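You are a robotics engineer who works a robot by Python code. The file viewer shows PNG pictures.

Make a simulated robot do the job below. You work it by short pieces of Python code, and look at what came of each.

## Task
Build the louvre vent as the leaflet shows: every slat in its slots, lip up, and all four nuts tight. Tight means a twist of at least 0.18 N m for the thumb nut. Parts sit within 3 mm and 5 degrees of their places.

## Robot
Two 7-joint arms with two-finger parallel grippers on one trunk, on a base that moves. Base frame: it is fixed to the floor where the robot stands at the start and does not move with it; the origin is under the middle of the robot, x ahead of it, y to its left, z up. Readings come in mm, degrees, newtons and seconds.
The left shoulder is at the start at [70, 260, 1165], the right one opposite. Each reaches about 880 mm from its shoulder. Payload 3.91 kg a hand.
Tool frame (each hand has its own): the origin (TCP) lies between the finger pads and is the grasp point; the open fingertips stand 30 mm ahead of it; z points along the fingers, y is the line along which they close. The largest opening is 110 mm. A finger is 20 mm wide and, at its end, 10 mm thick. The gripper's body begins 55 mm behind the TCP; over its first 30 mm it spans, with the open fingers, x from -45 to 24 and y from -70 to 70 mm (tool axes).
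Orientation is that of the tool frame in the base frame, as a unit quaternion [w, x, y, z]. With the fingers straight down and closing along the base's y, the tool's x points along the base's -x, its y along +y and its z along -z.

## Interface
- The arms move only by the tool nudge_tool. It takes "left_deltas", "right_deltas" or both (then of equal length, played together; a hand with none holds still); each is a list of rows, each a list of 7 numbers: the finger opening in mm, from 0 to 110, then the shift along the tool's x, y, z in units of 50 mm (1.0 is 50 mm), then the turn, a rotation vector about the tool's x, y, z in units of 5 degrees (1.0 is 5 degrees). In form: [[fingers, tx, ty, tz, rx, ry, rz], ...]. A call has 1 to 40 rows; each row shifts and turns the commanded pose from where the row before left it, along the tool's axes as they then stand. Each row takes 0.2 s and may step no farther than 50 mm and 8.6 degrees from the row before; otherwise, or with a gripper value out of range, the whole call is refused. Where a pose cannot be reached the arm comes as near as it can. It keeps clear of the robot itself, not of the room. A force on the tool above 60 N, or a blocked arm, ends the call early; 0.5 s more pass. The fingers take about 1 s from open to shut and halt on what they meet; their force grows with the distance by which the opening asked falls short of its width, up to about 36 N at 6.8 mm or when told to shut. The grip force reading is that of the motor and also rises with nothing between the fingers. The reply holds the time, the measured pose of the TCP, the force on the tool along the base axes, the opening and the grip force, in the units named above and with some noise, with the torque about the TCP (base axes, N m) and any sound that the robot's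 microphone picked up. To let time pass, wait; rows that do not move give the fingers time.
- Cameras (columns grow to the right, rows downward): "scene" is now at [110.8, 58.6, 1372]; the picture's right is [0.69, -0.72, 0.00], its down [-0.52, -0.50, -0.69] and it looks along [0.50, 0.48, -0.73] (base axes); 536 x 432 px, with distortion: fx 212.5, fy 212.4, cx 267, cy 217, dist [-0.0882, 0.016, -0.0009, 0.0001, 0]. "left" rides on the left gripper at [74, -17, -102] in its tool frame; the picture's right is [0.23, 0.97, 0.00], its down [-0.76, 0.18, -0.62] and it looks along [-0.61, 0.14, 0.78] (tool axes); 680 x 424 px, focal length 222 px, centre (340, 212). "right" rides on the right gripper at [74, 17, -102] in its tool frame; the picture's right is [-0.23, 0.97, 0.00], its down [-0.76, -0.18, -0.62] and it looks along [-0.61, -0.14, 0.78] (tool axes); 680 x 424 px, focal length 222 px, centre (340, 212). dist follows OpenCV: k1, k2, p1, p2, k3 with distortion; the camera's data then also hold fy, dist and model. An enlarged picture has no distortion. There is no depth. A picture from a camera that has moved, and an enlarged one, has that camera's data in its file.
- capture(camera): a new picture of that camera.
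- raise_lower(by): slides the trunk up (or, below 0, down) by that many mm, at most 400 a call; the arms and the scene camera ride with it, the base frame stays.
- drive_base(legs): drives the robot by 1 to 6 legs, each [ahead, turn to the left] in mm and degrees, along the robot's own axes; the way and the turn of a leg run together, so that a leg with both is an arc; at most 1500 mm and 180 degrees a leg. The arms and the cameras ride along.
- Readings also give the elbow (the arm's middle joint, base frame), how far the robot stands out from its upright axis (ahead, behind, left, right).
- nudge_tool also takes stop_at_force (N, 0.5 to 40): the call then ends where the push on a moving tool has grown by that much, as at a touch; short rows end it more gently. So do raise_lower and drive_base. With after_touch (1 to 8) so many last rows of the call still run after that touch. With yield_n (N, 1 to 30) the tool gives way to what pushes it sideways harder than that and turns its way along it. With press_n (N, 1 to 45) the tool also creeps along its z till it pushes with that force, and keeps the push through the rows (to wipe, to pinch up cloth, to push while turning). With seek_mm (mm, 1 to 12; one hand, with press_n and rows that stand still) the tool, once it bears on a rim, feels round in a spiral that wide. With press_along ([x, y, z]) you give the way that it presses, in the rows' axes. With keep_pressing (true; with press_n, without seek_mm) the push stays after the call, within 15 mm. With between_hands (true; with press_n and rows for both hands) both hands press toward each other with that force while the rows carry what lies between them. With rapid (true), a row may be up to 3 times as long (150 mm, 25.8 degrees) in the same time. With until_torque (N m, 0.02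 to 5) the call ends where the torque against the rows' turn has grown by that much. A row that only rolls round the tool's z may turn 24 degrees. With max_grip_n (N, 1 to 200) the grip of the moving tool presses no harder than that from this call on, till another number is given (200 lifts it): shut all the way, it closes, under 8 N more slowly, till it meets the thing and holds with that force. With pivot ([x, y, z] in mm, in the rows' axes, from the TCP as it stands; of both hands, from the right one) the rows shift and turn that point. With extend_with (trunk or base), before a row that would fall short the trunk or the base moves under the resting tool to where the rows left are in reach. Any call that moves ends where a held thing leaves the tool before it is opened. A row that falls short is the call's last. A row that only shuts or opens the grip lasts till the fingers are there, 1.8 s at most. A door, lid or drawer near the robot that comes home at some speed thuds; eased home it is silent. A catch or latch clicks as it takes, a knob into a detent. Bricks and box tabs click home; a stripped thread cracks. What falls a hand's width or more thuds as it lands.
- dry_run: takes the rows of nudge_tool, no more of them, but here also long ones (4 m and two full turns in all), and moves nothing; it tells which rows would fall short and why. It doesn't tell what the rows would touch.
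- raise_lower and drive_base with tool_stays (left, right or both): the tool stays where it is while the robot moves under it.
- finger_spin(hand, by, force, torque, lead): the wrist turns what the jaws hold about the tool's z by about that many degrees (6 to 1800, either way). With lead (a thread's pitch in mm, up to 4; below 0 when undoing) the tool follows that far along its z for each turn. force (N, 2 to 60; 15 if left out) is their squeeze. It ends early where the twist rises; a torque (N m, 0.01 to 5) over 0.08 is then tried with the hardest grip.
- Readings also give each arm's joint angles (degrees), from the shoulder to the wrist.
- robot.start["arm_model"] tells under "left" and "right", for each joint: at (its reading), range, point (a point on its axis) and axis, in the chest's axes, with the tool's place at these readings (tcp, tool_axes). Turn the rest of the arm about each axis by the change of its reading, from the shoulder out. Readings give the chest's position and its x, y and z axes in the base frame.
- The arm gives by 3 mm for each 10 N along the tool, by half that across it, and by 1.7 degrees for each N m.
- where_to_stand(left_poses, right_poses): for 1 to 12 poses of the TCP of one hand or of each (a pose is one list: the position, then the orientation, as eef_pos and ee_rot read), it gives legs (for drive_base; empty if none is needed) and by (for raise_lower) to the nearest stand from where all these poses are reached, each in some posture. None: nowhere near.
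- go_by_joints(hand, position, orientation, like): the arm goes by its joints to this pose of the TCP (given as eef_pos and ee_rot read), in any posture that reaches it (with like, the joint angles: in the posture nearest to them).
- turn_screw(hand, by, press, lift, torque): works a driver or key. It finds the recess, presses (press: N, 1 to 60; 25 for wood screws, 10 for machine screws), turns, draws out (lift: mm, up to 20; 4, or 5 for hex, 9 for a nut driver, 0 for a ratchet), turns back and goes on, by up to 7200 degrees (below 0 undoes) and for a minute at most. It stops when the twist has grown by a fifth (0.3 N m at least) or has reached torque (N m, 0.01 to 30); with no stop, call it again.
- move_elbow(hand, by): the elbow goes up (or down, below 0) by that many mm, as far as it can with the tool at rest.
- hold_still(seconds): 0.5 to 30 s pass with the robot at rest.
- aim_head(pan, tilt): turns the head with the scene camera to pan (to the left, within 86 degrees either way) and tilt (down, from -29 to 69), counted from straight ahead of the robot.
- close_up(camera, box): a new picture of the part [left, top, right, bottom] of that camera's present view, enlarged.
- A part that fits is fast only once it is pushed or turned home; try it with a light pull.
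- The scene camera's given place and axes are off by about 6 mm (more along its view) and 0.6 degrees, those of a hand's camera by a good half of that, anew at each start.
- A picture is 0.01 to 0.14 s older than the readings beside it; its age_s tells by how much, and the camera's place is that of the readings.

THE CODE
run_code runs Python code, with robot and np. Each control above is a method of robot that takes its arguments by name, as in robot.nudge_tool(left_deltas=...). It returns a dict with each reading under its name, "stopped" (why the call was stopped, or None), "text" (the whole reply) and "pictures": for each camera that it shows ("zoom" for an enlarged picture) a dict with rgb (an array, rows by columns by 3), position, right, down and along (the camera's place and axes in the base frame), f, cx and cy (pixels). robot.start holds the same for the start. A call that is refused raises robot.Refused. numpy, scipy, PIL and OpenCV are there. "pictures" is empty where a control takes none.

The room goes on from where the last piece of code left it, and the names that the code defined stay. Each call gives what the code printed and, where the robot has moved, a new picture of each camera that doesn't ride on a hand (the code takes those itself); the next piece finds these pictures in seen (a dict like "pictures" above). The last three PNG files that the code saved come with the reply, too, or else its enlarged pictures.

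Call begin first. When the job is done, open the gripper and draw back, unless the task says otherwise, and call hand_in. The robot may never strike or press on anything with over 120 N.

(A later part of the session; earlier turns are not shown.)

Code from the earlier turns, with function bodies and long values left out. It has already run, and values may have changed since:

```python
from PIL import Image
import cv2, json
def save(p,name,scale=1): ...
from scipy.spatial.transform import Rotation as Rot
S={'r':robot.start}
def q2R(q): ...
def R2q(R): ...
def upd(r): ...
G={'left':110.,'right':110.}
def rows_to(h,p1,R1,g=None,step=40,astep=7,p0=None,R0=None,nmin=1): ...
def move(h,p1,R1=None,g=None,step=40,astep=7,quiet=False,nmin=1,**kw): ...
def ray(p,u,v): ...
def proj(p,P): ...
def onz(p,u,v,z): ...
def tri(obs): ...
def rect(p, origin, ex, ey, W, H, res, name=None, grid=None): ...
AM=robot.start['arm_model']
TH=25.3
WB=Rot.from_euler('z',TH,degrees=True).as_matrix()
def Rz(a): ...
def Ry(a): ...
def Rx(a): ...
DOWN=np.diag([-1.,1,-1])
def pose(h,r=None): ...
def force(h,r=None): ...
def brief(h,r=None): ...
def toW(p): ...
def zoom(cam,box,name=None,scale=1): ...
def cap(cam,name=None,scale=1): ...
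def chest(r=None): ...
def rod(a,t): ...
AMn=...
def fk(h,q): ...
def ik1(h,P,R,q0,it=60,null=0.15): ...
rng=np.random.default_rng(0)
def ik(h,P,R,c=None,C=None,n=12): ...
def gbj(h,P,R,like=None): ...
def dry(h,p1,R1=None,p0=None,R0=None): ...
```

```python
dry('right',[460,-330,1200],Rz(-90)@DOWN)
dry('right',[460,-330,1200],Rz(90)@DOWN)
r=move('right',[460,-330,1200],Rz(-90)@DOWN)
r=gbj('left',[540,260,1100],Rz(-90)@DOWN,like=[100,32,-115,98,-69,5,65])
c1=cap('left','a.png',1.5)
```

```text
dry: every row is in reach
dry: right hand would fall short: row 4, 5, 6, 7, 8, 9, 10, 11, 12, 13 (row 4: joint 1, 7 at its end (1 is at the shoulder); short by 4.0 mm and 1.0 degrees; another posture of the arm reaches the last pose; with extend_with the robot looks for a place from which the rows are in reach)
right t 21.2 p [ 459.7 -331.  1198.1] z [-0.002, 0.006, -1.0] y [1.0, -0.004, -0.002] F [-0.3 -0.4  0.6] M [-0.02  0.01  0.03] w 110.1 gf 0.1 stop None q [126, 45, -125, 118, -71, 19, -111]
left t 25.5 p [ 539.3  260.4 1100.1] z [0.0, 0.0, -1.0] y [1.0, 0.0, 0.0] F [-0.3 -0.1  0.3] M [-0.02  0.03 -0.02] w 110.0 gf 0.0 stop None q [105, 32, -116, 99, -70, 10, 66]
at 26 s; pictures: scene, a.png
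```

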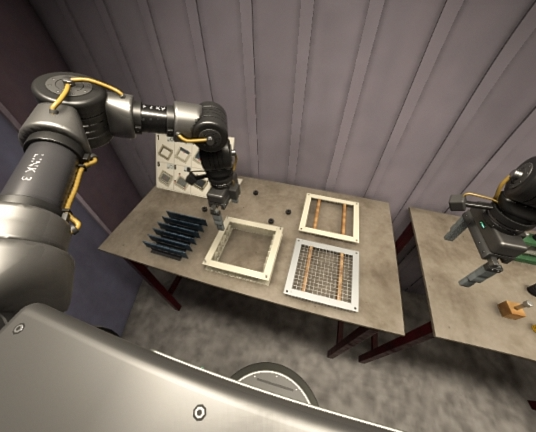

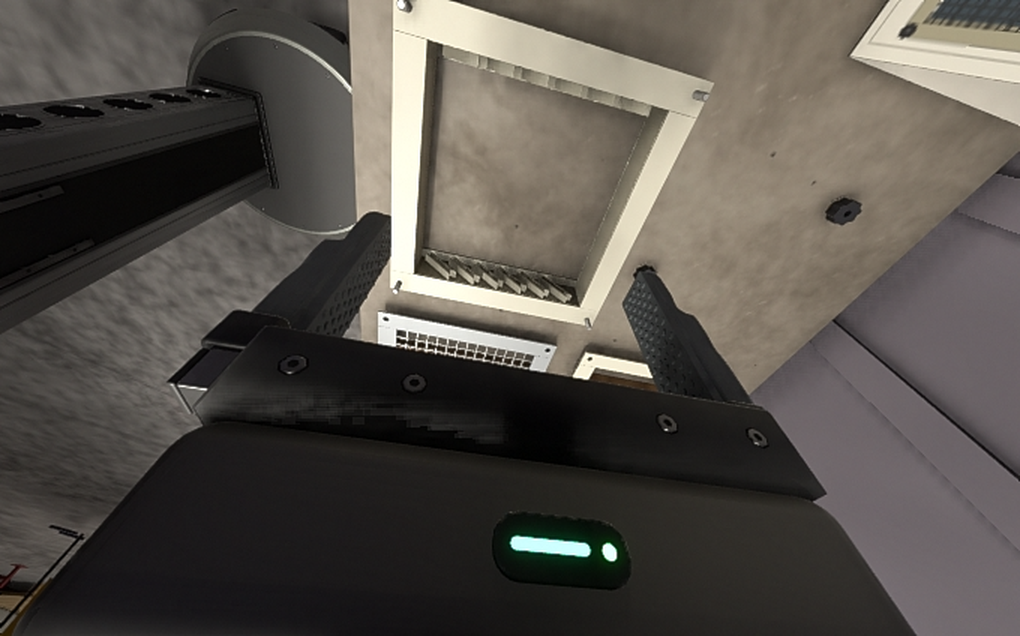

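```python
V={}
V['f1']=zoom('left',[245,0,490,235])
r=move('left',[560,260,1030],Rz(-90)@DOWN)
V['f2']=cap('left')
r=move('left',[560,225,935],Rz(-90)@DOWN)
V['f3']=cap('left','a.png',1.5)
```

```text
left t 27.2 p [ 561.5  260.2 1028.8] z [0.001, -0.002, -1.0] y [1.0, 0.0, 0.001] F [ 0.8 -0.7 -0.3] M [-0.    0.02  0.01] w 110.0 gf 0.1 stop None q [97, 29, -120, 90, -64, 6, 61]
left t 28.5 p [558.6 224.2 936.3] z [0.0, 0.0, -1.0] y [1.0, 0.0, 0.0] F [ 0.5 -0.3  0. ] M [-0.03  0.    0.  ] w 110.0 gf 0.0 stop None q [86, 22, -122, 81, -57, 2, 60]
at 28 s; pictures: scene, a.png
```

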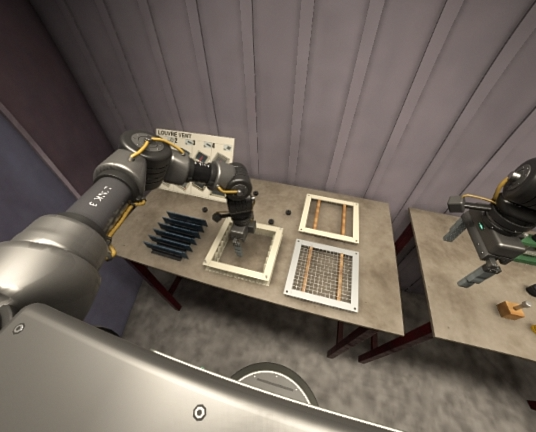

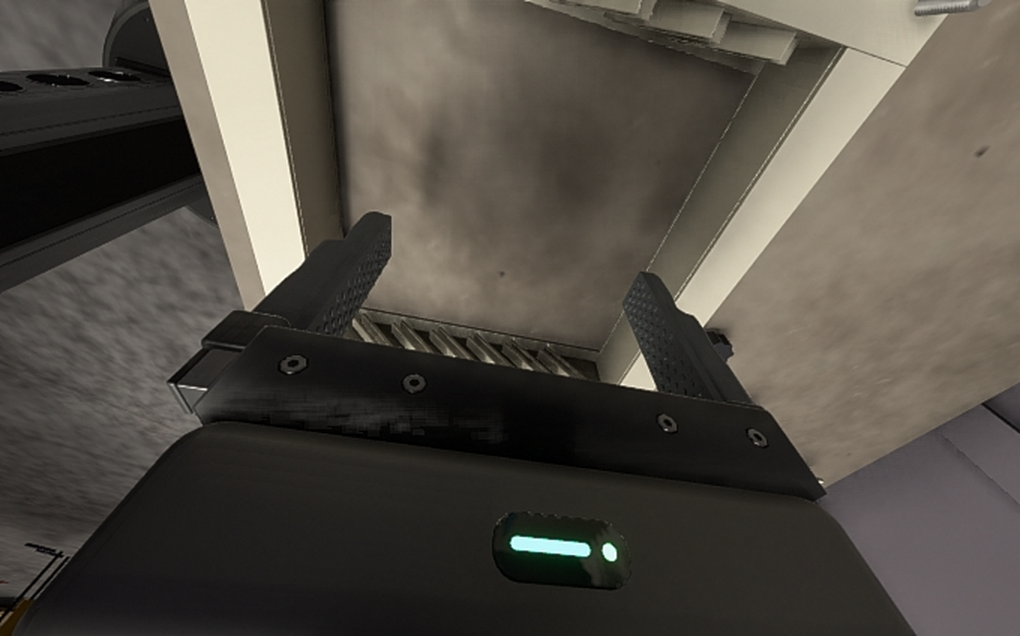

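```python
CMD={}
def cmd(h):
    p,R=pose(h)
    if h in CMD:
        pc,Rc=CMD[h]
        if np.linalg.norm(pc-p)<CMDTOL and np.degrees(np.linalg.norm(Rot.from_matrix(Rc.T@R).as_rotvec()))<2: return pc,Rc
    return p,R
CMDTOL=4
def path(h,wps,g=None,step=40,astep=7,nmin=1):
    p0,R0=cmd(h);rows=[]
    for w in wps:
        p1=np.array(w[0],float);R1=R0 if w[1] is None else w[1]
        rows+=rows_to(h,p1,R1,g,step,astep,p0=p0,R0=R0,nmin=nmin);p0,R0=p1,R1
    return rows,p0,R0
def moves(h,wps,g=None,step=40,astep=7,quiet=False,nmin=1,still=0,**kw):
    if g is not None: G[h]=g
    rows,p1,R1=path(h,wps,g,step,astep,nmin)
    rows+=[[float(G[h]),0,0,0,0,0,0]]*still
    for i in range(0,len(rows),40):
        r=upd(robot.nudge_tool(**{h+'_deltas':rows[i:i+40]},**kw))
        if r['stopped'] or 'out of reach' in r['text']: break
    if r['stopped'] or 'out of reach' in r['text'] or 'press_n' in kw or 'yield_n' in kw: CMD.pop(h,None)
    else: CMD[h]=(p1,R1)
    if not quiet or r['stopped'] or 'out of reach' in r['text']: brief(h)
    return r
def move(h,p1,R1=None,**kw): return moves(h,[(p1,R1)],**kw)
def gbj(h,P,R,like=None):
    kw={} if like is None else {'like':[float(x) for x in like]}
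    r=upd(robot.go_by_joints(hand=h,position=[float(x) for x in WB@np.array(P,float)],orientation=R2q(WB@R),**kw));CMD[h]=(np.array(P,float),R);brief(h);return r
def dry(h,wps):
    r=robot.dry_run(**{h+'_deltas':path(h,wps,step=150,astep=25)[0]});print('dry:',r['text'][:600]);return r
R1=Rx(-30)@Rz(-90)@DOWN;print(R1[:,2])
r=move('left',[560,200,945],R1)
V['f4']=cap('left','a.png',1.5)
```

```text
[ 0.   -0.5  -0.87]
left t 30.7 p [559.6 200.4 945.5] z [-0.002, -0.5, -0.866] y [1.0, -0.001, -0.001] F [ 0.1 -0.2  0.7] M [-0.03 -0.01 -0.01] w 110.0 gf 0.1 stop None q [79, 35, -112, 81, -39, 16, 49]
at 31 s; pictures: scene, a.png
```

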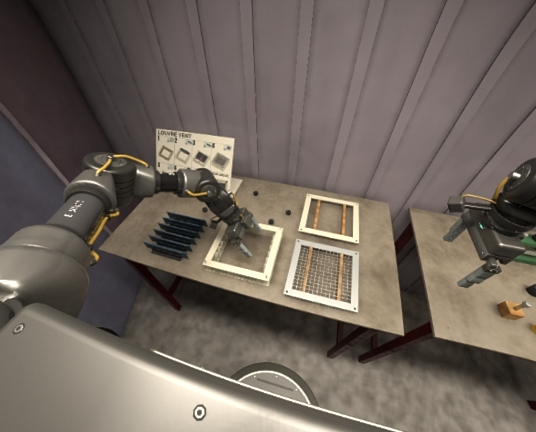

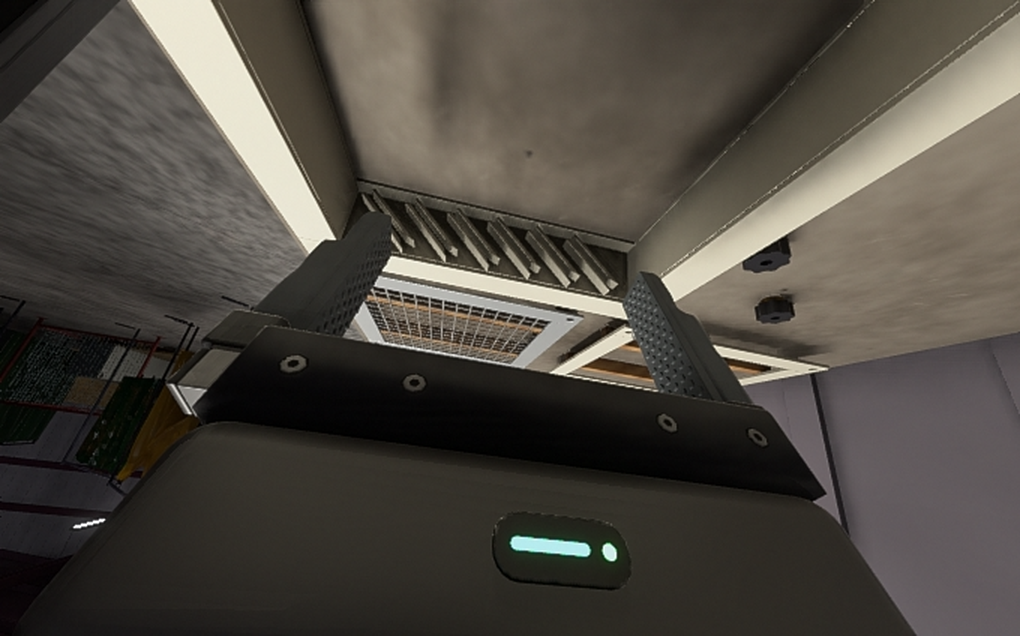

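```python
V['f4z']=zoom('left',[230,105,430,215])
V['f4z2']=zoom('left',[320,130,430,205],'b.png',1.5)
save(V['f1'],'c.png',1.5)
def rectg(p,origin,ex,ey,W,H,res,name=None,gx=10,ix=0,iy=2,gain=1.0,lines=True):
    im=rect(p,origin,ex,ey,W,H,res)
    im=np.clip(im.astype(float)*gain,0,255).astype(np.uint8).copy();ov=im.copy()
    sx=np.sign(ex[ix]);sy=np.sign(ey[iy])
    a,b=sorted([origin[ix],origin[ix]+sx*W])
    for x in np.arange(np.ceil(a/gx)*gx,b,gx):
        c=int(round((x-origin[ix])*sx/res))
        cv2.line(ov,(c,0),(c,im.shape[0] if lines else 8),(0,255,0),1);cv2.putText(im,'%d'%x,(c+2,12),0,0.38,(255,255,0));cv2.putText(ov,'%d'%x,(c+2,12),0,0.38,(255,255,0))
    a,b=sorted([origin[iy],origin[iy]-sy*H])
    for y in np.arange(np.ceil(a/gx)*gx,b,gx):
        r_=int(round((origin[iy]-y)*sy/res))
        cv2.line(ov,(0,r_),(im.shape[1] if lines else 8,r_),(0,255,0),1);cv2.putText(im,'%d'%y,(2,r_-2),0,0.38,(255,255,0));cv2.putText(ov,'%d'%y,(2,r_-2),0,0.38,(255,255,0))
    im=cv2.addWeighted(im,0.7,ov,0.3,0)
    if name: Image.fromarray(im).save(name)
    return im
rectg(V['f4z'],[440,140,900],[1,0,0],[0,0,1],230,75,0.18,'a.png',gain=1.8);
```

```text
at 31 s; pictures: b.png, c.png, a.png
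```

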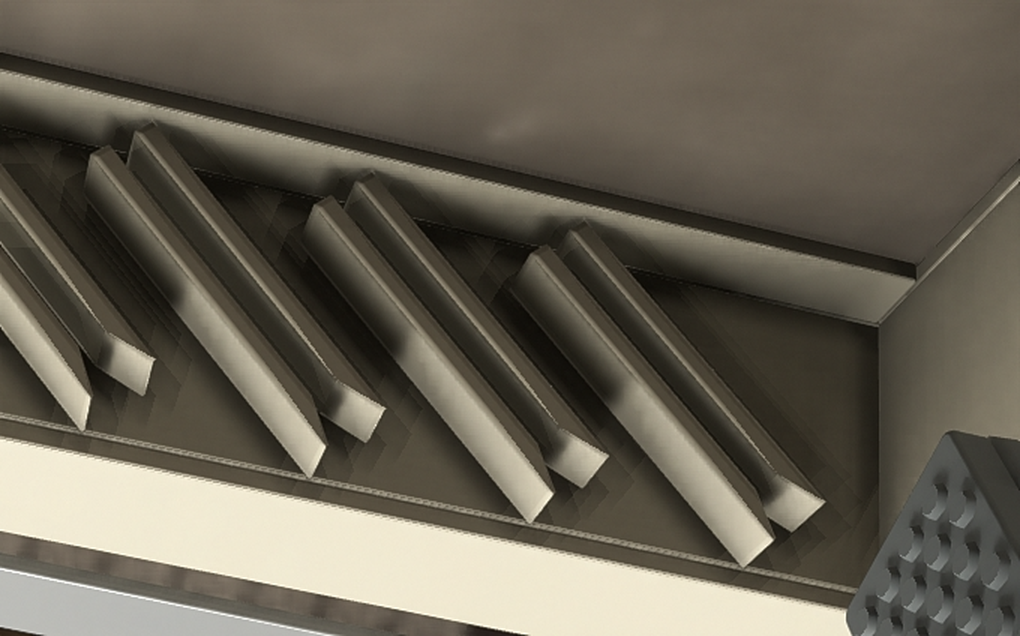

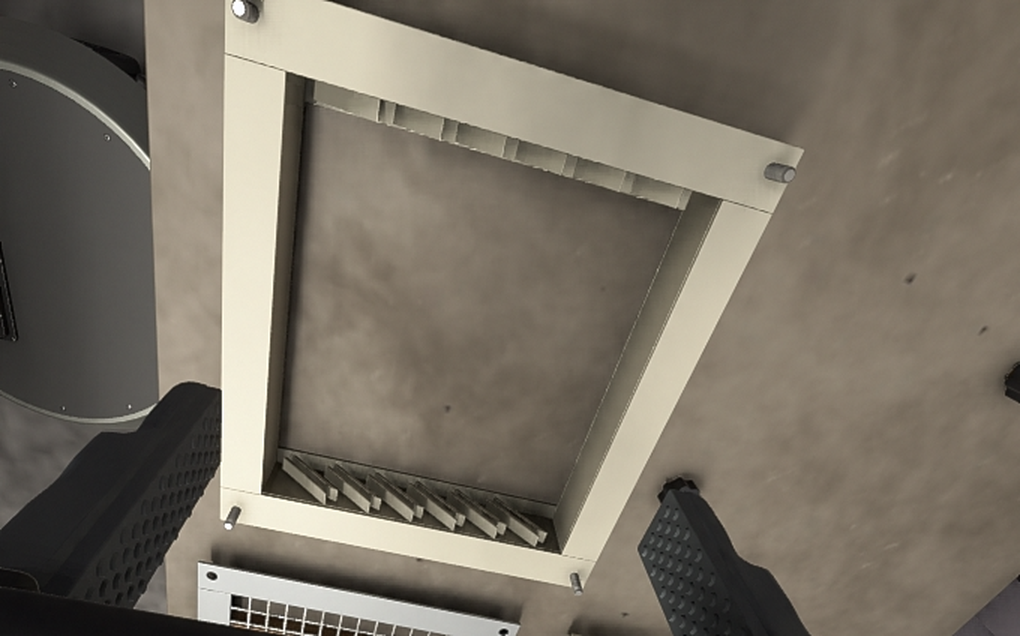

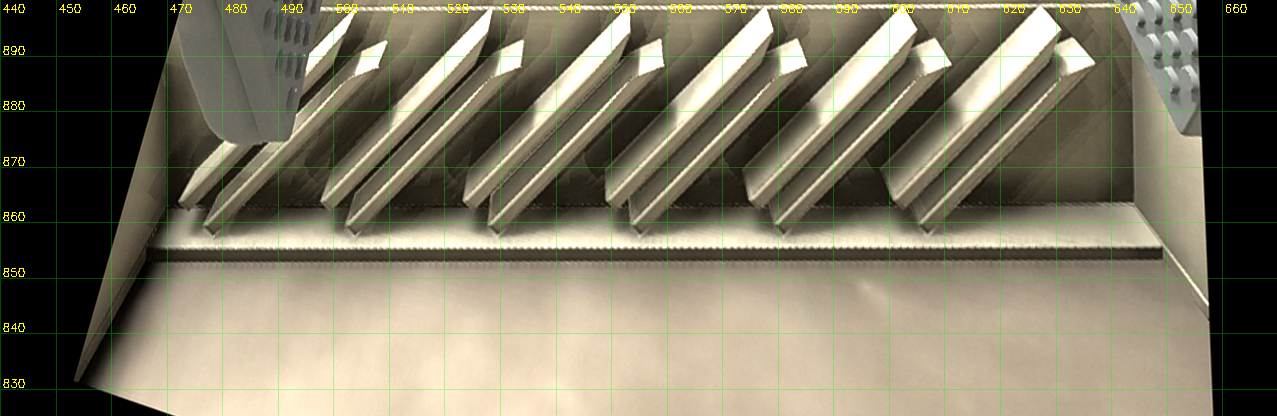

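```python
import time,datetime
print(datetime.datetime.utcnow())
t0=time.time();ps=[]
for i in range(8):
    r=robot.capture(camera='left');ps.append(np.r_[r['left_eef_pos'],r['pictures']['left']['position'],np.array(r['left_ee_rot'])*1000,np.array(r['pictures']['left']['along'])*1000])
print(np.array(ps));print(time.time()-t0,r['time'])
t0=time.time()
for cx_ in [150,250]:
  for cz in [1300,1420]:
    c=np.array([cx_,0,cz])
    print('stand',cx_,cz)
    for P,tilt in [([660,255,925],45),([640,255,900],45),([505,255,900],45),([470,560,910],0),([630,560,910],0)]:
        R=Ry(tilt)@Rz(-90)@DOWN
        print(P,[(o[0],o[1].astype(int).tolist()) for o in ik('left',P,R,c,np.eye(3),n=10)[:3]])
print(time.time()-t0)
```

```text
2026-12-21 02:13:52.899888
Traceback (most recent call last):
  File "code15", line 6, in <module>
    r=robot.capture(camera='left');ps.append(np.r_[r['left_eef_pos'],r['pictures']['left']['position'],np.array(r['left_ee_rot'])*1000,np.array(r['pictures']['left']['along'])*1000])
                                                   ~^^^^^^^^^^^^^^^^
KeyError: 'left_eef_pos'
at 31 s; pictures: none, as the robot has not moved
```

```python
t0=time.time();ps=[]
for i in range(6):
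    r=upd(robot.hold_still(seconds=0.5));r2=robot.capture(camera='left');r3=robot.capture(camera='left');ps.append(np.r_[r['left_eef_pos'],r2['pictures']['left']['position'],r3['pictures']['left']['position'],np.array(r['left_ee_rot'])*1000,np.array(r2['pictures']['left']['along'])*1000])
print(np.array(ps));print(time.time()-t0,r['time'],r2['text'])
t0=time.time()
for cx_ in [150,250]:
  for cz in [1300,1420]:
    c=np.array([cx_,0,cz])
    print('stand',cx_,cz)
    for P,tilt in [([660,255,925],45),([640,255,900],45),([505,255,900],45),([470,560,910],0),([630,560,910],0)]:
        R=Ry(tilt)@Rz(-90)@DOWN
        print(P,[(o[0],o[1].astype(int).tolist()) for o in ik('left',P,R,c,np.eye(3),n=10)[:3]])
print(time.time()-t0)
```

```text
[[ 420.8  420.7  943.2  355.1  517.2  995.2  355.1  517.2  995.2  218.   517.   816.  -139.   519.8 -768.3 -373.4]
 [ 420.8  420.7  943.2  355.1  517.3  995.2  355.1  517.3  995.2  218.   517.   816.  -139.   519.7 -768.4 -373.4]
 [ 420.8  420.7  943.2  355.2  517.3  995.3  355.2  517.3  995.3  218.   517.   816.  -139.   519.7 -768.4 -373.4]
 [ 420.8  420.7  943.2  355.2  517.2  995.3  355.2  517.2  995.3  218.   517.   816.  -139.   519.6 -768.4 -373.4]
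 [ 420.8  420.7  943.2  355.2  517.2  995.3  355.2  517.2  995.3  218.   517.   816.  -139.   519.7 -768.4 -373.4]
 [ 420.8  420.7  943.2  355.2  517.2  995.3  355.2  517.2  995.3  218.   517.   816.  -139.   519.7 -768.4 -373.4]]
9.984080076217651 33.8 taken
stand 150 1300
[660, 255, 925] []
[640, 255, 900] []
[505, 255, 900] [(12, [85, 25, -126, 93, -72, 35, 62]), (0, [90, -23, 135, 94, 63, 38, 116])]
[470, 560, 910] [(22, [90, 15, 119, 109, 62, -9, 58]), (17, [-49, 109, 1, 111, -39, -4, 28]), (15, [41, 86, -65, 109, -69, -11, 20])]
[630, 560, 910] [(20, [88, 10, 116, 79, 64, 3, 90]), (15, [80, 63, -101, 78, -69, 0, 15])]
stand 150 1420
[660, 255, 925] []
[640, 255, 900] []
[505, 255, 900] [(11, [69, 18, -125, 68, -73, 31, 48]), (4, [76, -15, 143, 73, 54, 40, 122])]
[470, 560, 910] [(33, [34, 75, -74, 94, -51, -14, 11]), (17, [68, 11, 118, 91, 67, -22, 77])]
[630, 560, 910] [(24, [59, 55, -89, 60, -60, -3, 4]), (20, [25, 18, 42, 63, -49, -95, -86]), (18, [68, 11, 110, 57, 66, -10, 110])]
stand 250 1300
[660, 255, 925] [(10, [90, 19, -132, 81, -74, 45, 53])]
[640, 255, 900] [(11, [86, 21, -129, 83, -73, 40, 55]), (3, [89, -20, 136, 85, 66, 43, 123])]
[505, 255, 900] []
[470, 560, 910] [(23, [92, 28, 122, 121, 60, -15, 36]), (22, [19, 100, -64, 122, -46, -13, 19]), (22, [-1, 102, -50, 122, -39, -13, 20])]
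[630, 560, 910] [(21, [90, 11, 117, 100, 63, -5, 70]), (15, [70, 78, -92, 99, -69, -7, 20]), (7, [-59, 120, 5, 103, -31, 4, 34])]
stand 250 1420
[660, 255, 925] [(10, [73, 10, -135, 55, -74, 44, 40]), (6, [75, -11, 141, 59, 67, 48, 136])]
[640, 255, 900] [(10, [69, 12, -131, 55, -74, 40, 40]), (9, [72, -12, 138, 59, 67, 44, 135])]
[505, 255, 900] [(14, [63, 28, -118, 92, -70, 16, 62])]
[470, 560, 910] [(16, [65, 19, 126, 102, 68, -28, 57]), (6, [12, -2, 85, 105, -42, -109, -135])]
[630, 560, 910] [(27, [44, 69, -78, 83, -57, -11, 9]), (11, [15, 8, 57, 86, -37, -104, -110])]
5.571070432662964
at 34 s; pictures: scene
```

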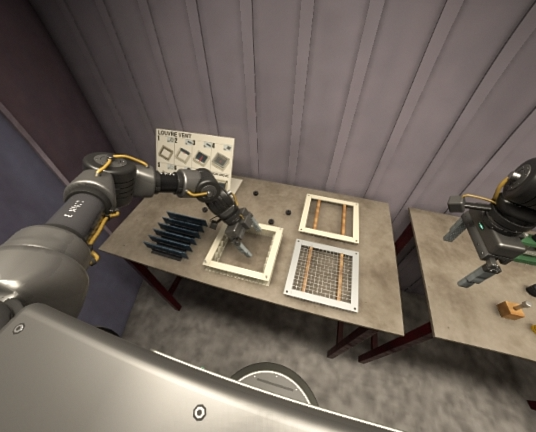

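```python
print('table edge',onz(c1,352/1.5,100/1.5,850),onz(c1,357/1.5,230/1.5,850))
for zz in [200,300,400]: print('col base',zz,onz(c1,262/1.5,95/1.5,zz),onz(c1,277/1.5,185/1.5,zz),'base front',onz(c1,352/1.5,80/1.5,zz))
sc=cap('scene')
poses=[([665,255,930],45),([635,255,895],45),([505,255,895],45),([535,255,930],45),([470,560,910],0),([630,560,910],0),([550,400,980],20)]
res=[]
t0=time.time()
for cx_ in [150,200,250]:
 for cy_ in [0,120,240]:
  for hd in [0,-20,-40]:
   for cz in [1250,1340,1420]:
    c=np.array([cx_,cy_,cz]);C=Rz(hd);mg=[]
    for P,tilt in poses:
        R=Ry(tilt)@Rz(-90)@DOWN
        q,err,m,pts=ik1('left',C.T@(np.array(P)-c),C.T@R,[70,35,-110,80,-65,20,45],it=35)
        mg.append(round(m) if err<2 else -round(err))
    res.append((min(mg),cx_,cy_,hd,cz,mg))
res.sort(key=lambda x:-x[0])
for x in res[:25]:print(x)
print([x for x in res if x[2]==0][:10])
print(time.time()-t0)
```

```text
table edge [394.27 268.93 850.  ] [392.66 143.12 850.  ]
col base 200 [-61.44 109.24 200.  ] [ -67.3  -116.98  200.  ] base front [159.73 192.81 200.  ]
col base 300 [ -3.18 131.6  300.  ] [ -8.46 -72.06 300.  ] base front [195.94 206.85 300.  ]
col base 400 [ 55.09 153.97 400.  ] [ 50.39 -27.14 400.  ] base front [232.15 220.88 400.  ]
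(19, 250, 0, -40, 1420, [19, 23, 33, 29, 28, 41, 21])
(16, 150, 240, -40, 1420, [17, 19, 24, 22, 18, 33, 16])
(15, 150, 120, -40, 1420, [15, 18, 24, 21, 33, 46, 20])
(15, 200, 0, -40, 1420, [15, 20, 30, 26, 32, 46, 25])
(15, 200, 240, -20, 1420, [16, 17, 20, 20, 15, 30, 17])
(14, 200, 120, -20, 1420, [14, 15, 19, 18, 25, 42, 15])
(13, 200, 120, -40, 1420, [17, 20, 26, 24, 31, 40, 13])
(13, 250, 0, -20, 1420, [13, 14, 18, 16, 39, 51, 21])
(12, 150, 0, -40, 1420, [12, 16, 26, 21, 36, 51, 31])
(12, 250, 120, -20, 1420, [16, 17, 20, 19, 22, 35, 12])
(12, 250, 240, -20, 1420, [18, 18, 21, 21, 12, 26, 12])
(11, 200, 0, -20, 1420, [11, 13, 17, 15, 41, 53, 17])
(11, 250, 120, 0, 1340, [14, 14, 17, 17, 11, 17, 13])
(10, 150, 120, -20, 1420, [10, 14, 18, 17, 28, 37, 14])
(10, 250, 0, 0, 1420, [10, 10, 14, 13, 38, 29, 12])
(9, 150, 0, -20, 1420, [9, 11, 15, 14, 45, 44, 13])
(9, 150, 120, -20, 1340, [12, 13, 17, 16, 17, 27, 9])
(9, 150, 120, -40, 1340, [11, 14, 21, 17, 21, 35, 9])
(9, 250, 0, -20, 1340, [10, 12, 15, 13, 28, 40, 9])
(9, 250, 120, 0, 1420, [9, 13, 16, 16, 24, 25, 14])
(8, 200, 120, -20, 1340, [13, 15, 18, 17, 13, 31, 8])
(8, 200, 240, -40, 1420, [19, 21, 25, 24, 16, 27, 8])
(8, 250, 120, -40, 1420, [20, 23, 28, 26, 31, 36, 8])
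(7, 250, 0, 0, 1340, [10, 11, 14, 13, 27, 20, 7])
(6, 200, 0, -20, 1250, [6, 8, 11, 8, 22, 33, 9])
[(19, 250, 0, -40, 1420, [19, 23, 33, 29, 28, 41, 21]), (15, 200, 0, -40, 1420, [15, 20, 30, 26, 32, 46, 25]), (13, 250, 0, -20, 1420, [13, 14, 18, 16, 39, 51, 21]), (12, 150, 0, -40, 1420, [12, 16, 26, 21, 36, 51, 31]), (11, 200, 0, -20, 1420, [11, 13, 17, 15, 41, 53, 17]), (10, 250, 0, 0, 1420, [10, 10, 14, 13, 38, 29, 12]), (9, 150, 0, -20, 1420, [9, 11, 15, 14, 45, 44, 13]), (9, 250, 0, -20, 1340, [10, 12, 15, 13, 28, 40, 9]), (7, 250, 0, 0, 1340, [10, 11, 14, 13, 27, 20, 7]), (6, 200, 0, -20, 1250, [6, 8, 11, 8, 22, 33, 9])]
8.867913007736206
at 34 s; pictures: none, as the robot has not moved
```

```python
r=move('left',[480,330,1120],Rz(-90)@DOWN)
r=upd(robot.raise_lower(by=55));CMD.clear()
r=upd(robot.drive_base(legs=[[0,17],[210,0],[0,-47]]));print(r['text']);print(chest())
brief('left');brief('right')
r=upd(robot.aim_head(pan=55,tilt=55))
```

```text
left t 35.5 p [ 481.1  330.2 1117.4] z [-0.004, -0.0, -1.0] y [1.0, 0.002, -0.004] F [ 0.3  0.3 -0.8] M [-0.04  0.04 -0.01] w 110.0 gf 0.1 stop None q [110, 46, -117, 113, -73, 8, 65]
time: 42.1
left_eef_pos: [663.7, 427.6, 1174.1]
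left_ee_rot: [0.0, 0.737, 0.676, 0.0]
left_contact_force: [-0.5, -0.9, 0.2]
left_moment: [-0.05, 0.0, -0.02]
left_gripper_width: 110.0
left_finger_force: 0.1
left_joint angles: [110.1, 46.2, -117.9, 113.5, -72.6, 7.5, 65.5]
left_elbow: [541.5, 623.9, 1507.4]
right_eef_pos: [585.4, -230.7, 1253.3]
right_ee_rot: [-0.002, 0.738, 0.675, 0.002]
right_contact_force: [0.1, 0.6, 0.5]
right_moment: [0.02, 0.01, 0.03]
right_gripper_width: 110.1
right_finger_force: 0.0
right_joint angles: [126.7, 44.4, -125.6, 118.7, -70.4, 18.4, -110.9]
right_elbow: [421.6, -393.0, 1584.5]
trunk travel left (down, up): [-933.0, 7.0]
robot x, y, heading: [159.1, 137.3, -5.3]
stands out: [548.0, 284.0, 591.0, 587.0]
chest position: [157.3, 138.2, 1422.6]
chest axes: [[0.9956, -0.0937, -0.0002], [0.0937, 0.9956, 0.0007], [0.0001, -0.0007, 1.0]]
head pan, tilt: [15.1, 48.0]
(array([ 201.27,   57.72, 1422.6 ]), array([[ 0.86,  0.51, -0.  ],
       [-0.51,  0.86, -0.  ],
       [-0.  ,  0.  ,  1.  ]]))
left t 42.1 p [ 782.8  102.9 1174.1] z [0.0, 0.0, -1.0] y [0.864, -0.504, 0.0] F [-0.8 -0.6  0.2] M [-0.05  0.02 -0.02] w 110.0 gf 0.1 stop None q [110, 46, -118, 114, -73, 8, 66]
right t 42.1 p [ 430.7 -458.7 1253.3] z [0.003, 0.005, -1.0] y [0.862, -0.506, -0.0] F [0.3 0.5 0.5] M [0.02 0.   0.03] w 110.1 gf 0.0 stop None q [127, 44, -126, 119, -70, 18, -111]
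at 44 s; pictures: scene
```

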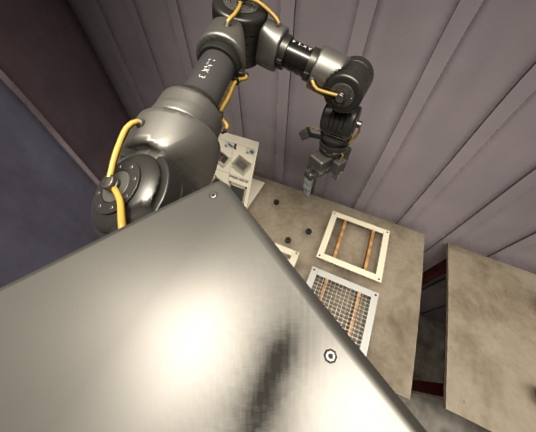

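```python
def tiles(cam,pts,n=2,margin=8):
    # zoom tiles that cover the projection of pts
    full=cap(cam);uv=proj(full,np.array(pts));H,W=full['rgb'].shape[:2]
    l,t=np.maximum(uv.min(0)-margin,0);r_,b=np.minimum(uv.max(0)+margin,[W,H])
    out=[]
    h=(b-t)/n;nx=max(1,int(np.ceil((r_-l)/(h*W/H))));w=(r_-l)/nx
    for i in range(nx):
        for j in range(n):
            out.append(zoom(cam,[l+i*w,t+j*h,min(W,np.ceil(l+(i+1)*w)),min(H,np.ceil(t+(j+1)*h))]))
    return full,out
FC=[[435,105,895],[435,375,895],[695,105,895],[695,375,895]]
CAL=[]
views=[([560,190,1060],Rz(-90)@DOWN),([560,150,1040],Rx(15)@Rz(-90)@DOWN),([620,240,1050],Rz(-20)@DOWN),([600,250,1040],Rz(40)@DOWN)]
for P,R in views:
    print(ik('left',P,R,n=6)[:2])
dry('left',views)
r=move('left',*views[0]);upd(robot.hold_still(seconds=0.5))
full,tl=tiles('left',FC);CAL.append((full,tl));save(full,'a.png',1.5);save(tl[0],'b.png');print(len(tl),[t['f'] for t in tl])
```

```text
[]
[]
[(0, array([ 91.,  -6., 127., 144.,  65., -29., 149.]), array([ 715.,   44., 1409.]))]
[]
dry: left hand would fall short: row 2, 3, 7, 8, 9 (row 2: joint 3, 4 at its end (1 is at the shoulder); short by 82.0 mm and 9.0 degrees; the last pose is in reach with the trunk moved by -400.0 mm; with extend_with the robot looks for a place from which the rows are in reach)
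left t 46.4 p [ 630.7  162.4 1096.5] z [-0.002, -0.001, -1.0] y [0.987, -0.163, -0.002] F [1.2 0.3 0.1] M [-0.02 -0.    0.02] w 110.0 gf 0.0 stop None q [111, 38, -146, 144, -49, -21, 110]
   > left hand out of reach, approached as far as the arm can: row 5 (row 5: joint 3, 4 at its end (1 is at the shoulder); short by 7.0 mm and 1.0 degrees)
8 [1150.2, 1136.4, 1150.2, 1136.4, 1150.2, 1136.4, 1150.2, 1136.4]
at 47 s; pictures: scene, a.png, b.png
```

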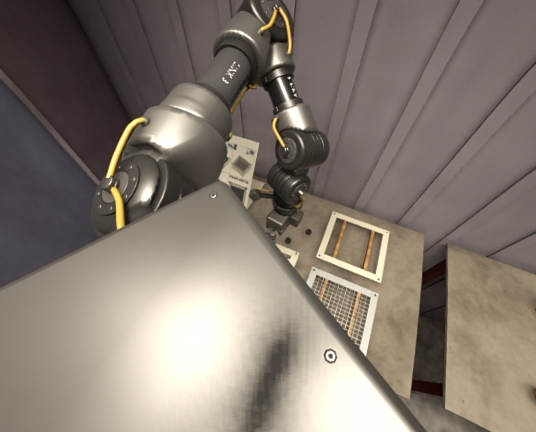

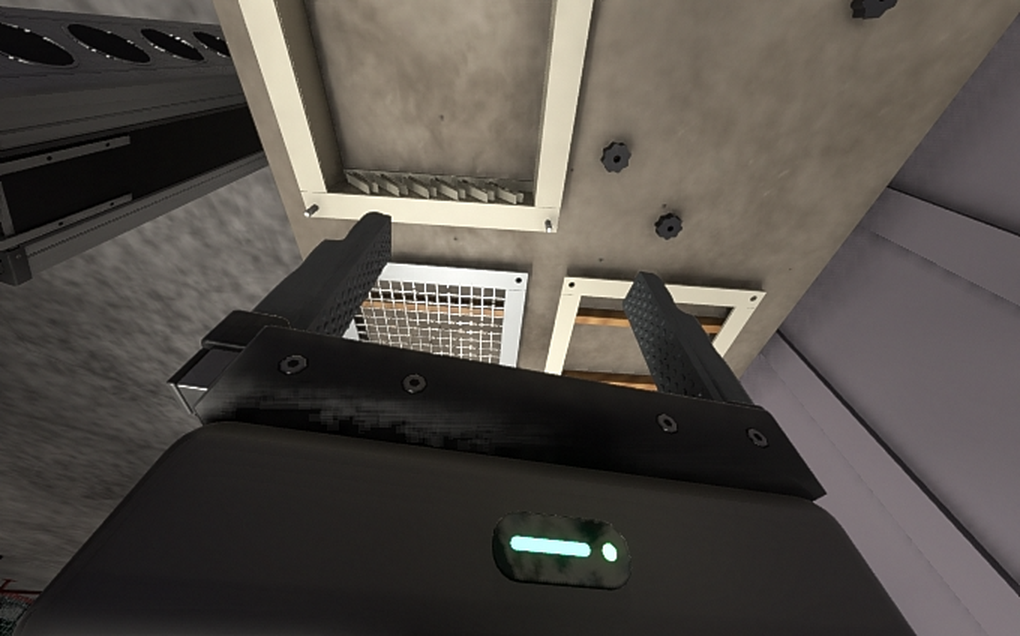

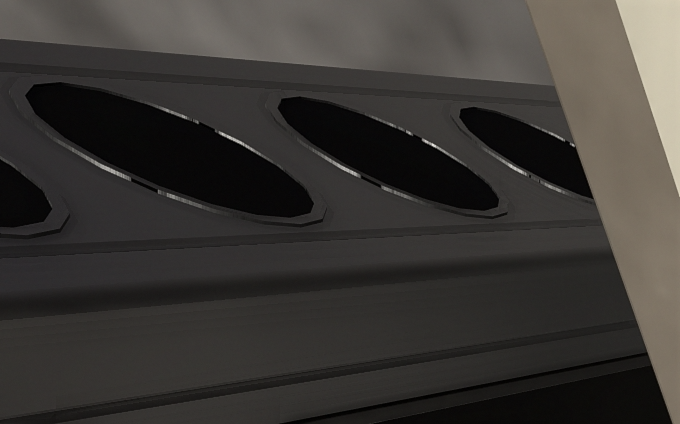

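```python
_moves=moves
def moves(h,wps,check=True,**kw):
    if check:
        rows=path(h,wps,step=kw.get('step',40),astep=kw.get('astep',7))[0]
        if len(rows)>40: rows=path(h,wps,step=100,astep=18)[0]
        r=robot.dry_run(**{h+'_deltas':rows})
        if 'every row is in reach' not in r['text']: raise RuntimeError('dry: '+r['text'][:400])
    return _moves(h,wps,**kw)
def ikm(h,P,R,q0=None):
    c,C=chest()
    q,err,m,pts=ik1(h,C.T@(np.array(P,float)-c),C.T@R,q0 if q0 is not None else S['r'][h+'_joint angles'],it=40)
    return (round(m) if err<2 else -round(err)),q.round().astype(int).tolist()
views=[([620,290,1080],Ry(25)@Rz(-90)@DOWN),([620,270,1030],Ry(40)@Rz(-90)@DOWN),([600,330,1020],Rx(-10)@Ry(20)@Rz(-90)@DOWN),([600,330,1070],Ry(20)@Rz(-45)@DOWN),([640,290,1060],Ry(15)@Rz(-140)@DOWN),([590,250,1050],Ry(35)@Rz(0)@DOWN),([590,220,1040],Ry(35)@Rz(30)@DOWN)]
for P,R in views: print(ikm('left',P,R))
dry('left',views[:3]);
```

```text
(7, [81, 78, -104, 129, -77, 9, 80])
(11, [74, 67, -109, 111, -73, 21, 71])
(19, [40, 88, -80, 125, -58, -1, 59])
(7, [63, 86, -89, 134, -77, 0, 122])
(9, [75, 78, -100, 130, -75, -3, 31])
(-2, [72, 69, -103, 124, -73, 13, 172])
(-102, [66, 64, -95, 122, -75, 12, 172])
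dry: every row is in reach
at 47 s; pictures: scene
```

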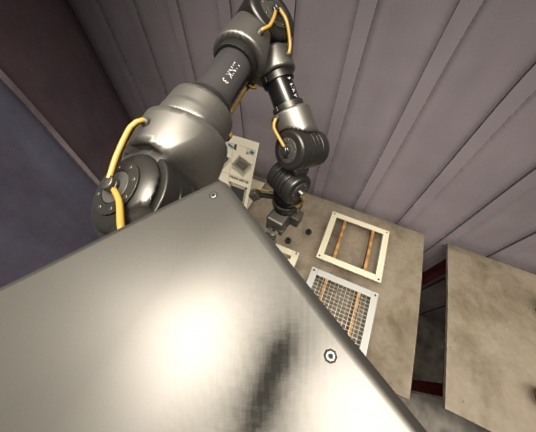

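```python
def tiles(cam,pts,n=2,margin=8,vmax=260):
    full=cap(cam);pts=np.array(pts,float)
    P=np.vstack([a+(b-a)*t for a in pts for b in pts for t in np.linspace(0,1,12)])
    P=P[(P-full['position'])@full['along']>10]
    uv=proj(full,P);H,W=full['rgb'].shape[:2]
    uv=uv[(uv[:,0]>0)&(uv[:,0]<W)&(uv[:,1]>0)&(uv[:,1]<vmax)]
    l,t=np.maximum(uv.min(0)-margin,0);r_,b=np.minimum(uv.max(0)+margin,[W,H])
    out=[]
    h=(b-t)/n;nx=max(1,int(np.ceil((r_-l)/(h*W/H))));w=(r_-l)/nx
    for i in range(nx):
        for j in range(n):
            out.append(zoom(cam,[l+i*w,t+j*h,min(W,np.ceil(l+(i+1)*w)),min(H,np.ceil(t+(j+1)*h))]))
    return full,out
ims=[]
for P,R in views[:5]+[([590,270,1050],Ry(35)@Rz(-15)@DOWN)]:
    try: r=move('left',P,R)
    except RuntimeError as e: print(e);continue
    upd(robot.hold_still(seconds=0.5))
    full,tl=tiles('left',FC);CAL.append((full,tl));ims.append(full['rgb'][:280])
while len(ims)<6: ims.append(ims[0]*0)
Image.fromarray(np.vstack([np.hstack(ims[i:i+2]) for i in (0,2,4)]).astype(np.uint8)).save('a.png')
```

```text
left t 48.2 p [ 619.1  290.3 1079.3] z [-0.422, 0.001, -0.907] y [0.907, 0.001, -0.422] F [0.4 0.5 0.2] M [ 0.02 -0.01 -0.02] w 110.0 gf 0.0 stop None q [101, 75, -130, 129, -69, 9, 81]
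left t 50.4 p [ 619.9  269.6 1028.8] z [-0.643, -0.001, -0.766] y [0.766, 0.001, -0.643] F [ 0.1 -0.4 -0.7] M [-0.01  0.   -0.02] w 110.0 gf 0.1 stop None q [84, 65, -124, 112, -65, 22, 72]
left t 52.2 p [ 599.7  330.2 1018.3] z [-0.341, -0.16, -0.926] y [0.94, -0.059, -0.336] F [0.  0.1 0.1] M [ 0.   -0.04  0.01] w 110.0 gf 0.0 stop None q [83, 88, -123, 126, -57, 0, 60]
left t 54.8 p [ 600.4  330.4 1069.1] z [-0.34, 0.005, -0.94] y [0.663, 0.71, -0.236] F [0.4 0.1 0.4] M [0.01 0.03 0.01] w 110.0 gf 0.1 stop None q [88, 85, -114, 135, -75, 1, 123]
left t 58.6 p [ 639.4  289.9 1057.9] z [-0.256, -0.0, -0.967] y [0.618, -0.769, -0.163] F [ 0.1 -0.  -0.2] M [-0.    0.01  0.  ] w 110.0 gf 0.0 stop None q [82, 77, -110, 130, -72, -4, 31]
left t 63.1 p [ 588.6  270.8 1049.2] z [-0.573, 0.005, -0.819] y [0.213, 0.967, -0.143] F [-0.4  0.4 -0.1] M [ 0.03 -0.    0.02] w 110.0 gf 0.1 stop None q [78, 70, -112, 123, -69, 13, 155]
at 64 s; pictures: scene, a.png
```

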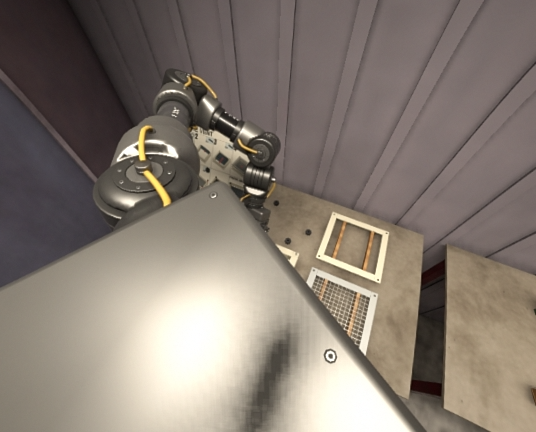

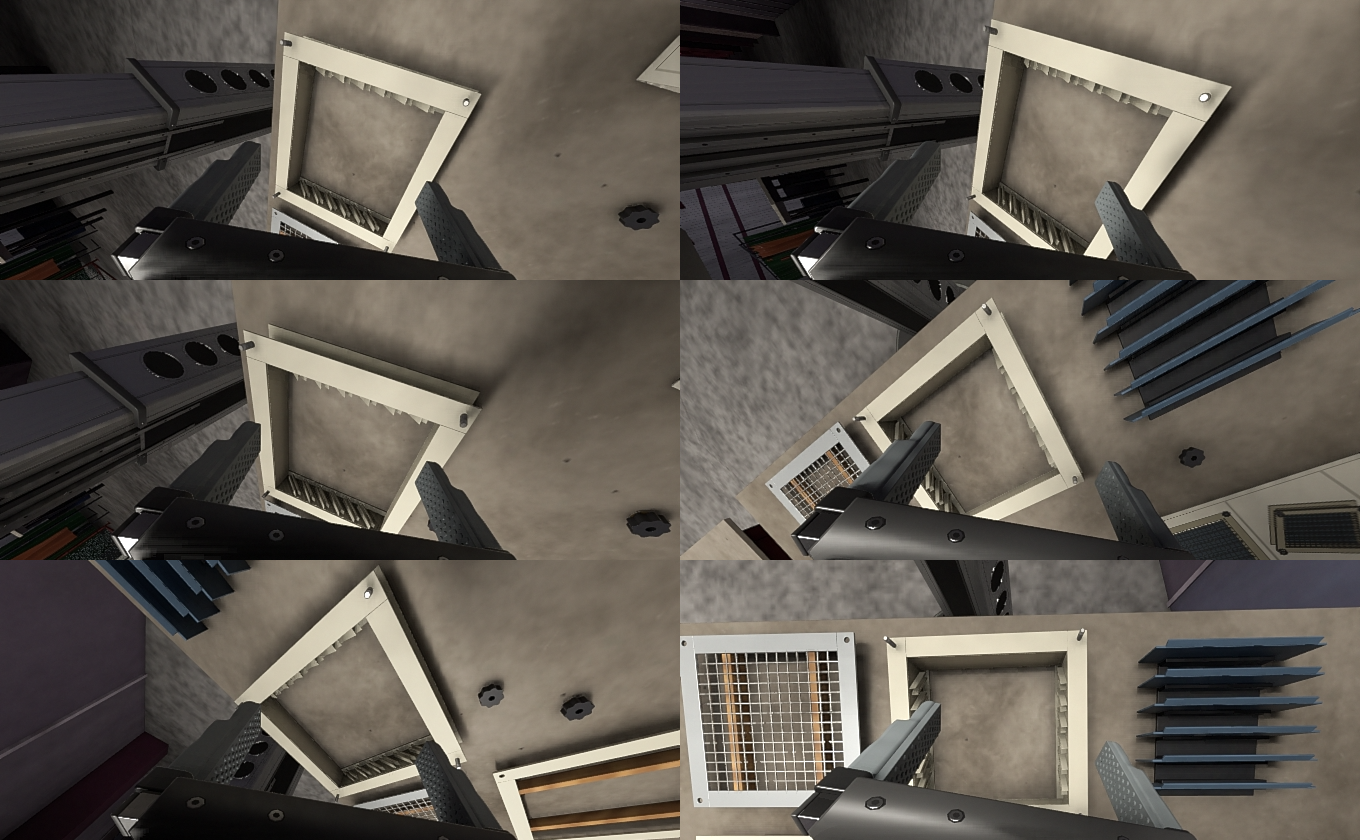

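```python
F=[c[0] for c in CAL]
print('FL',tri([(F[1],481,93),(F[2],1231-680,85),(F[3],480,408-280),(F[4],1084-680,480-280),(F[5],378,567-560)]))
print('NL',tri([(F[1],284,33),(F[2],992-680,20),(F[3],244,330-280),(F[4],991-680,298-280),(F[6],1086-680,630-560)]))
print('NR',tri([(F[0],302/1.5,216/1.5),(F[1],275,197),(F[2],970-680,200),(F[6],887-680,637-560)]))
print('FR',tri([(F[0],556/1.5,232/1.5),(F[1],392,248),(F[5],463,760-560)]))
def mosaic(tl,origin,ex,ey,W,H,res):
    out=None
    for p in tl:
        ex_=np.array(ex,float);ey_=np.array(ey,float)
        cc,rr=np.meshgrid(np.arange(int(W/res)),np.arange(int(H/res)))
        P=np.array(origin,float)+cc[...,None]*res*ex_-rr[...,None]*res*ey_
        uv=proj(p,P).astype(np.float32);h,w=p['rgb'].shape[:2]
        m=(uv[...,0]>=0)&(uv[...,0]<=w-1)&(uv[...,1]>=0)&(uv[...,1]<=h-1)&((P-p['position'])@p['along']>0)
        im=cv2.remap(np.asarray(p['rgb']).astype(np.uint8),uv[...,0],uv[...,1],cv2.INTER_LINEAR)
        if out is None: out=np.zeros_like(im)
        out[m]=im[m]
    return out
ims=[mosaic(c[1],[700,380,895],[0,-1,0],[1,0,0],290,290,0.7) for c in CAL[1:]]
Image.fromarray(np.vstack([np.hstack(ims[:3]),np.hstack(ims[3:])])).save('a.png')
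```

```text
FL (array([676.29, 349.33, 884.52]), [1.62, 2.17, 2.68, 3.27, 4.13])
NL (array([435.33, 350.13, 888.67]), [1.57, 2.15, 3.14, 2.27, 5.1])
NR (array([438.42, 104.21, 894.48]), [1.2, 3.8, 4.29, 6.76])
FR (array([674.95, 106.37, 891.28]), [4.26, 6.95, 4.48])
at 64 s; pictures: a.png
```

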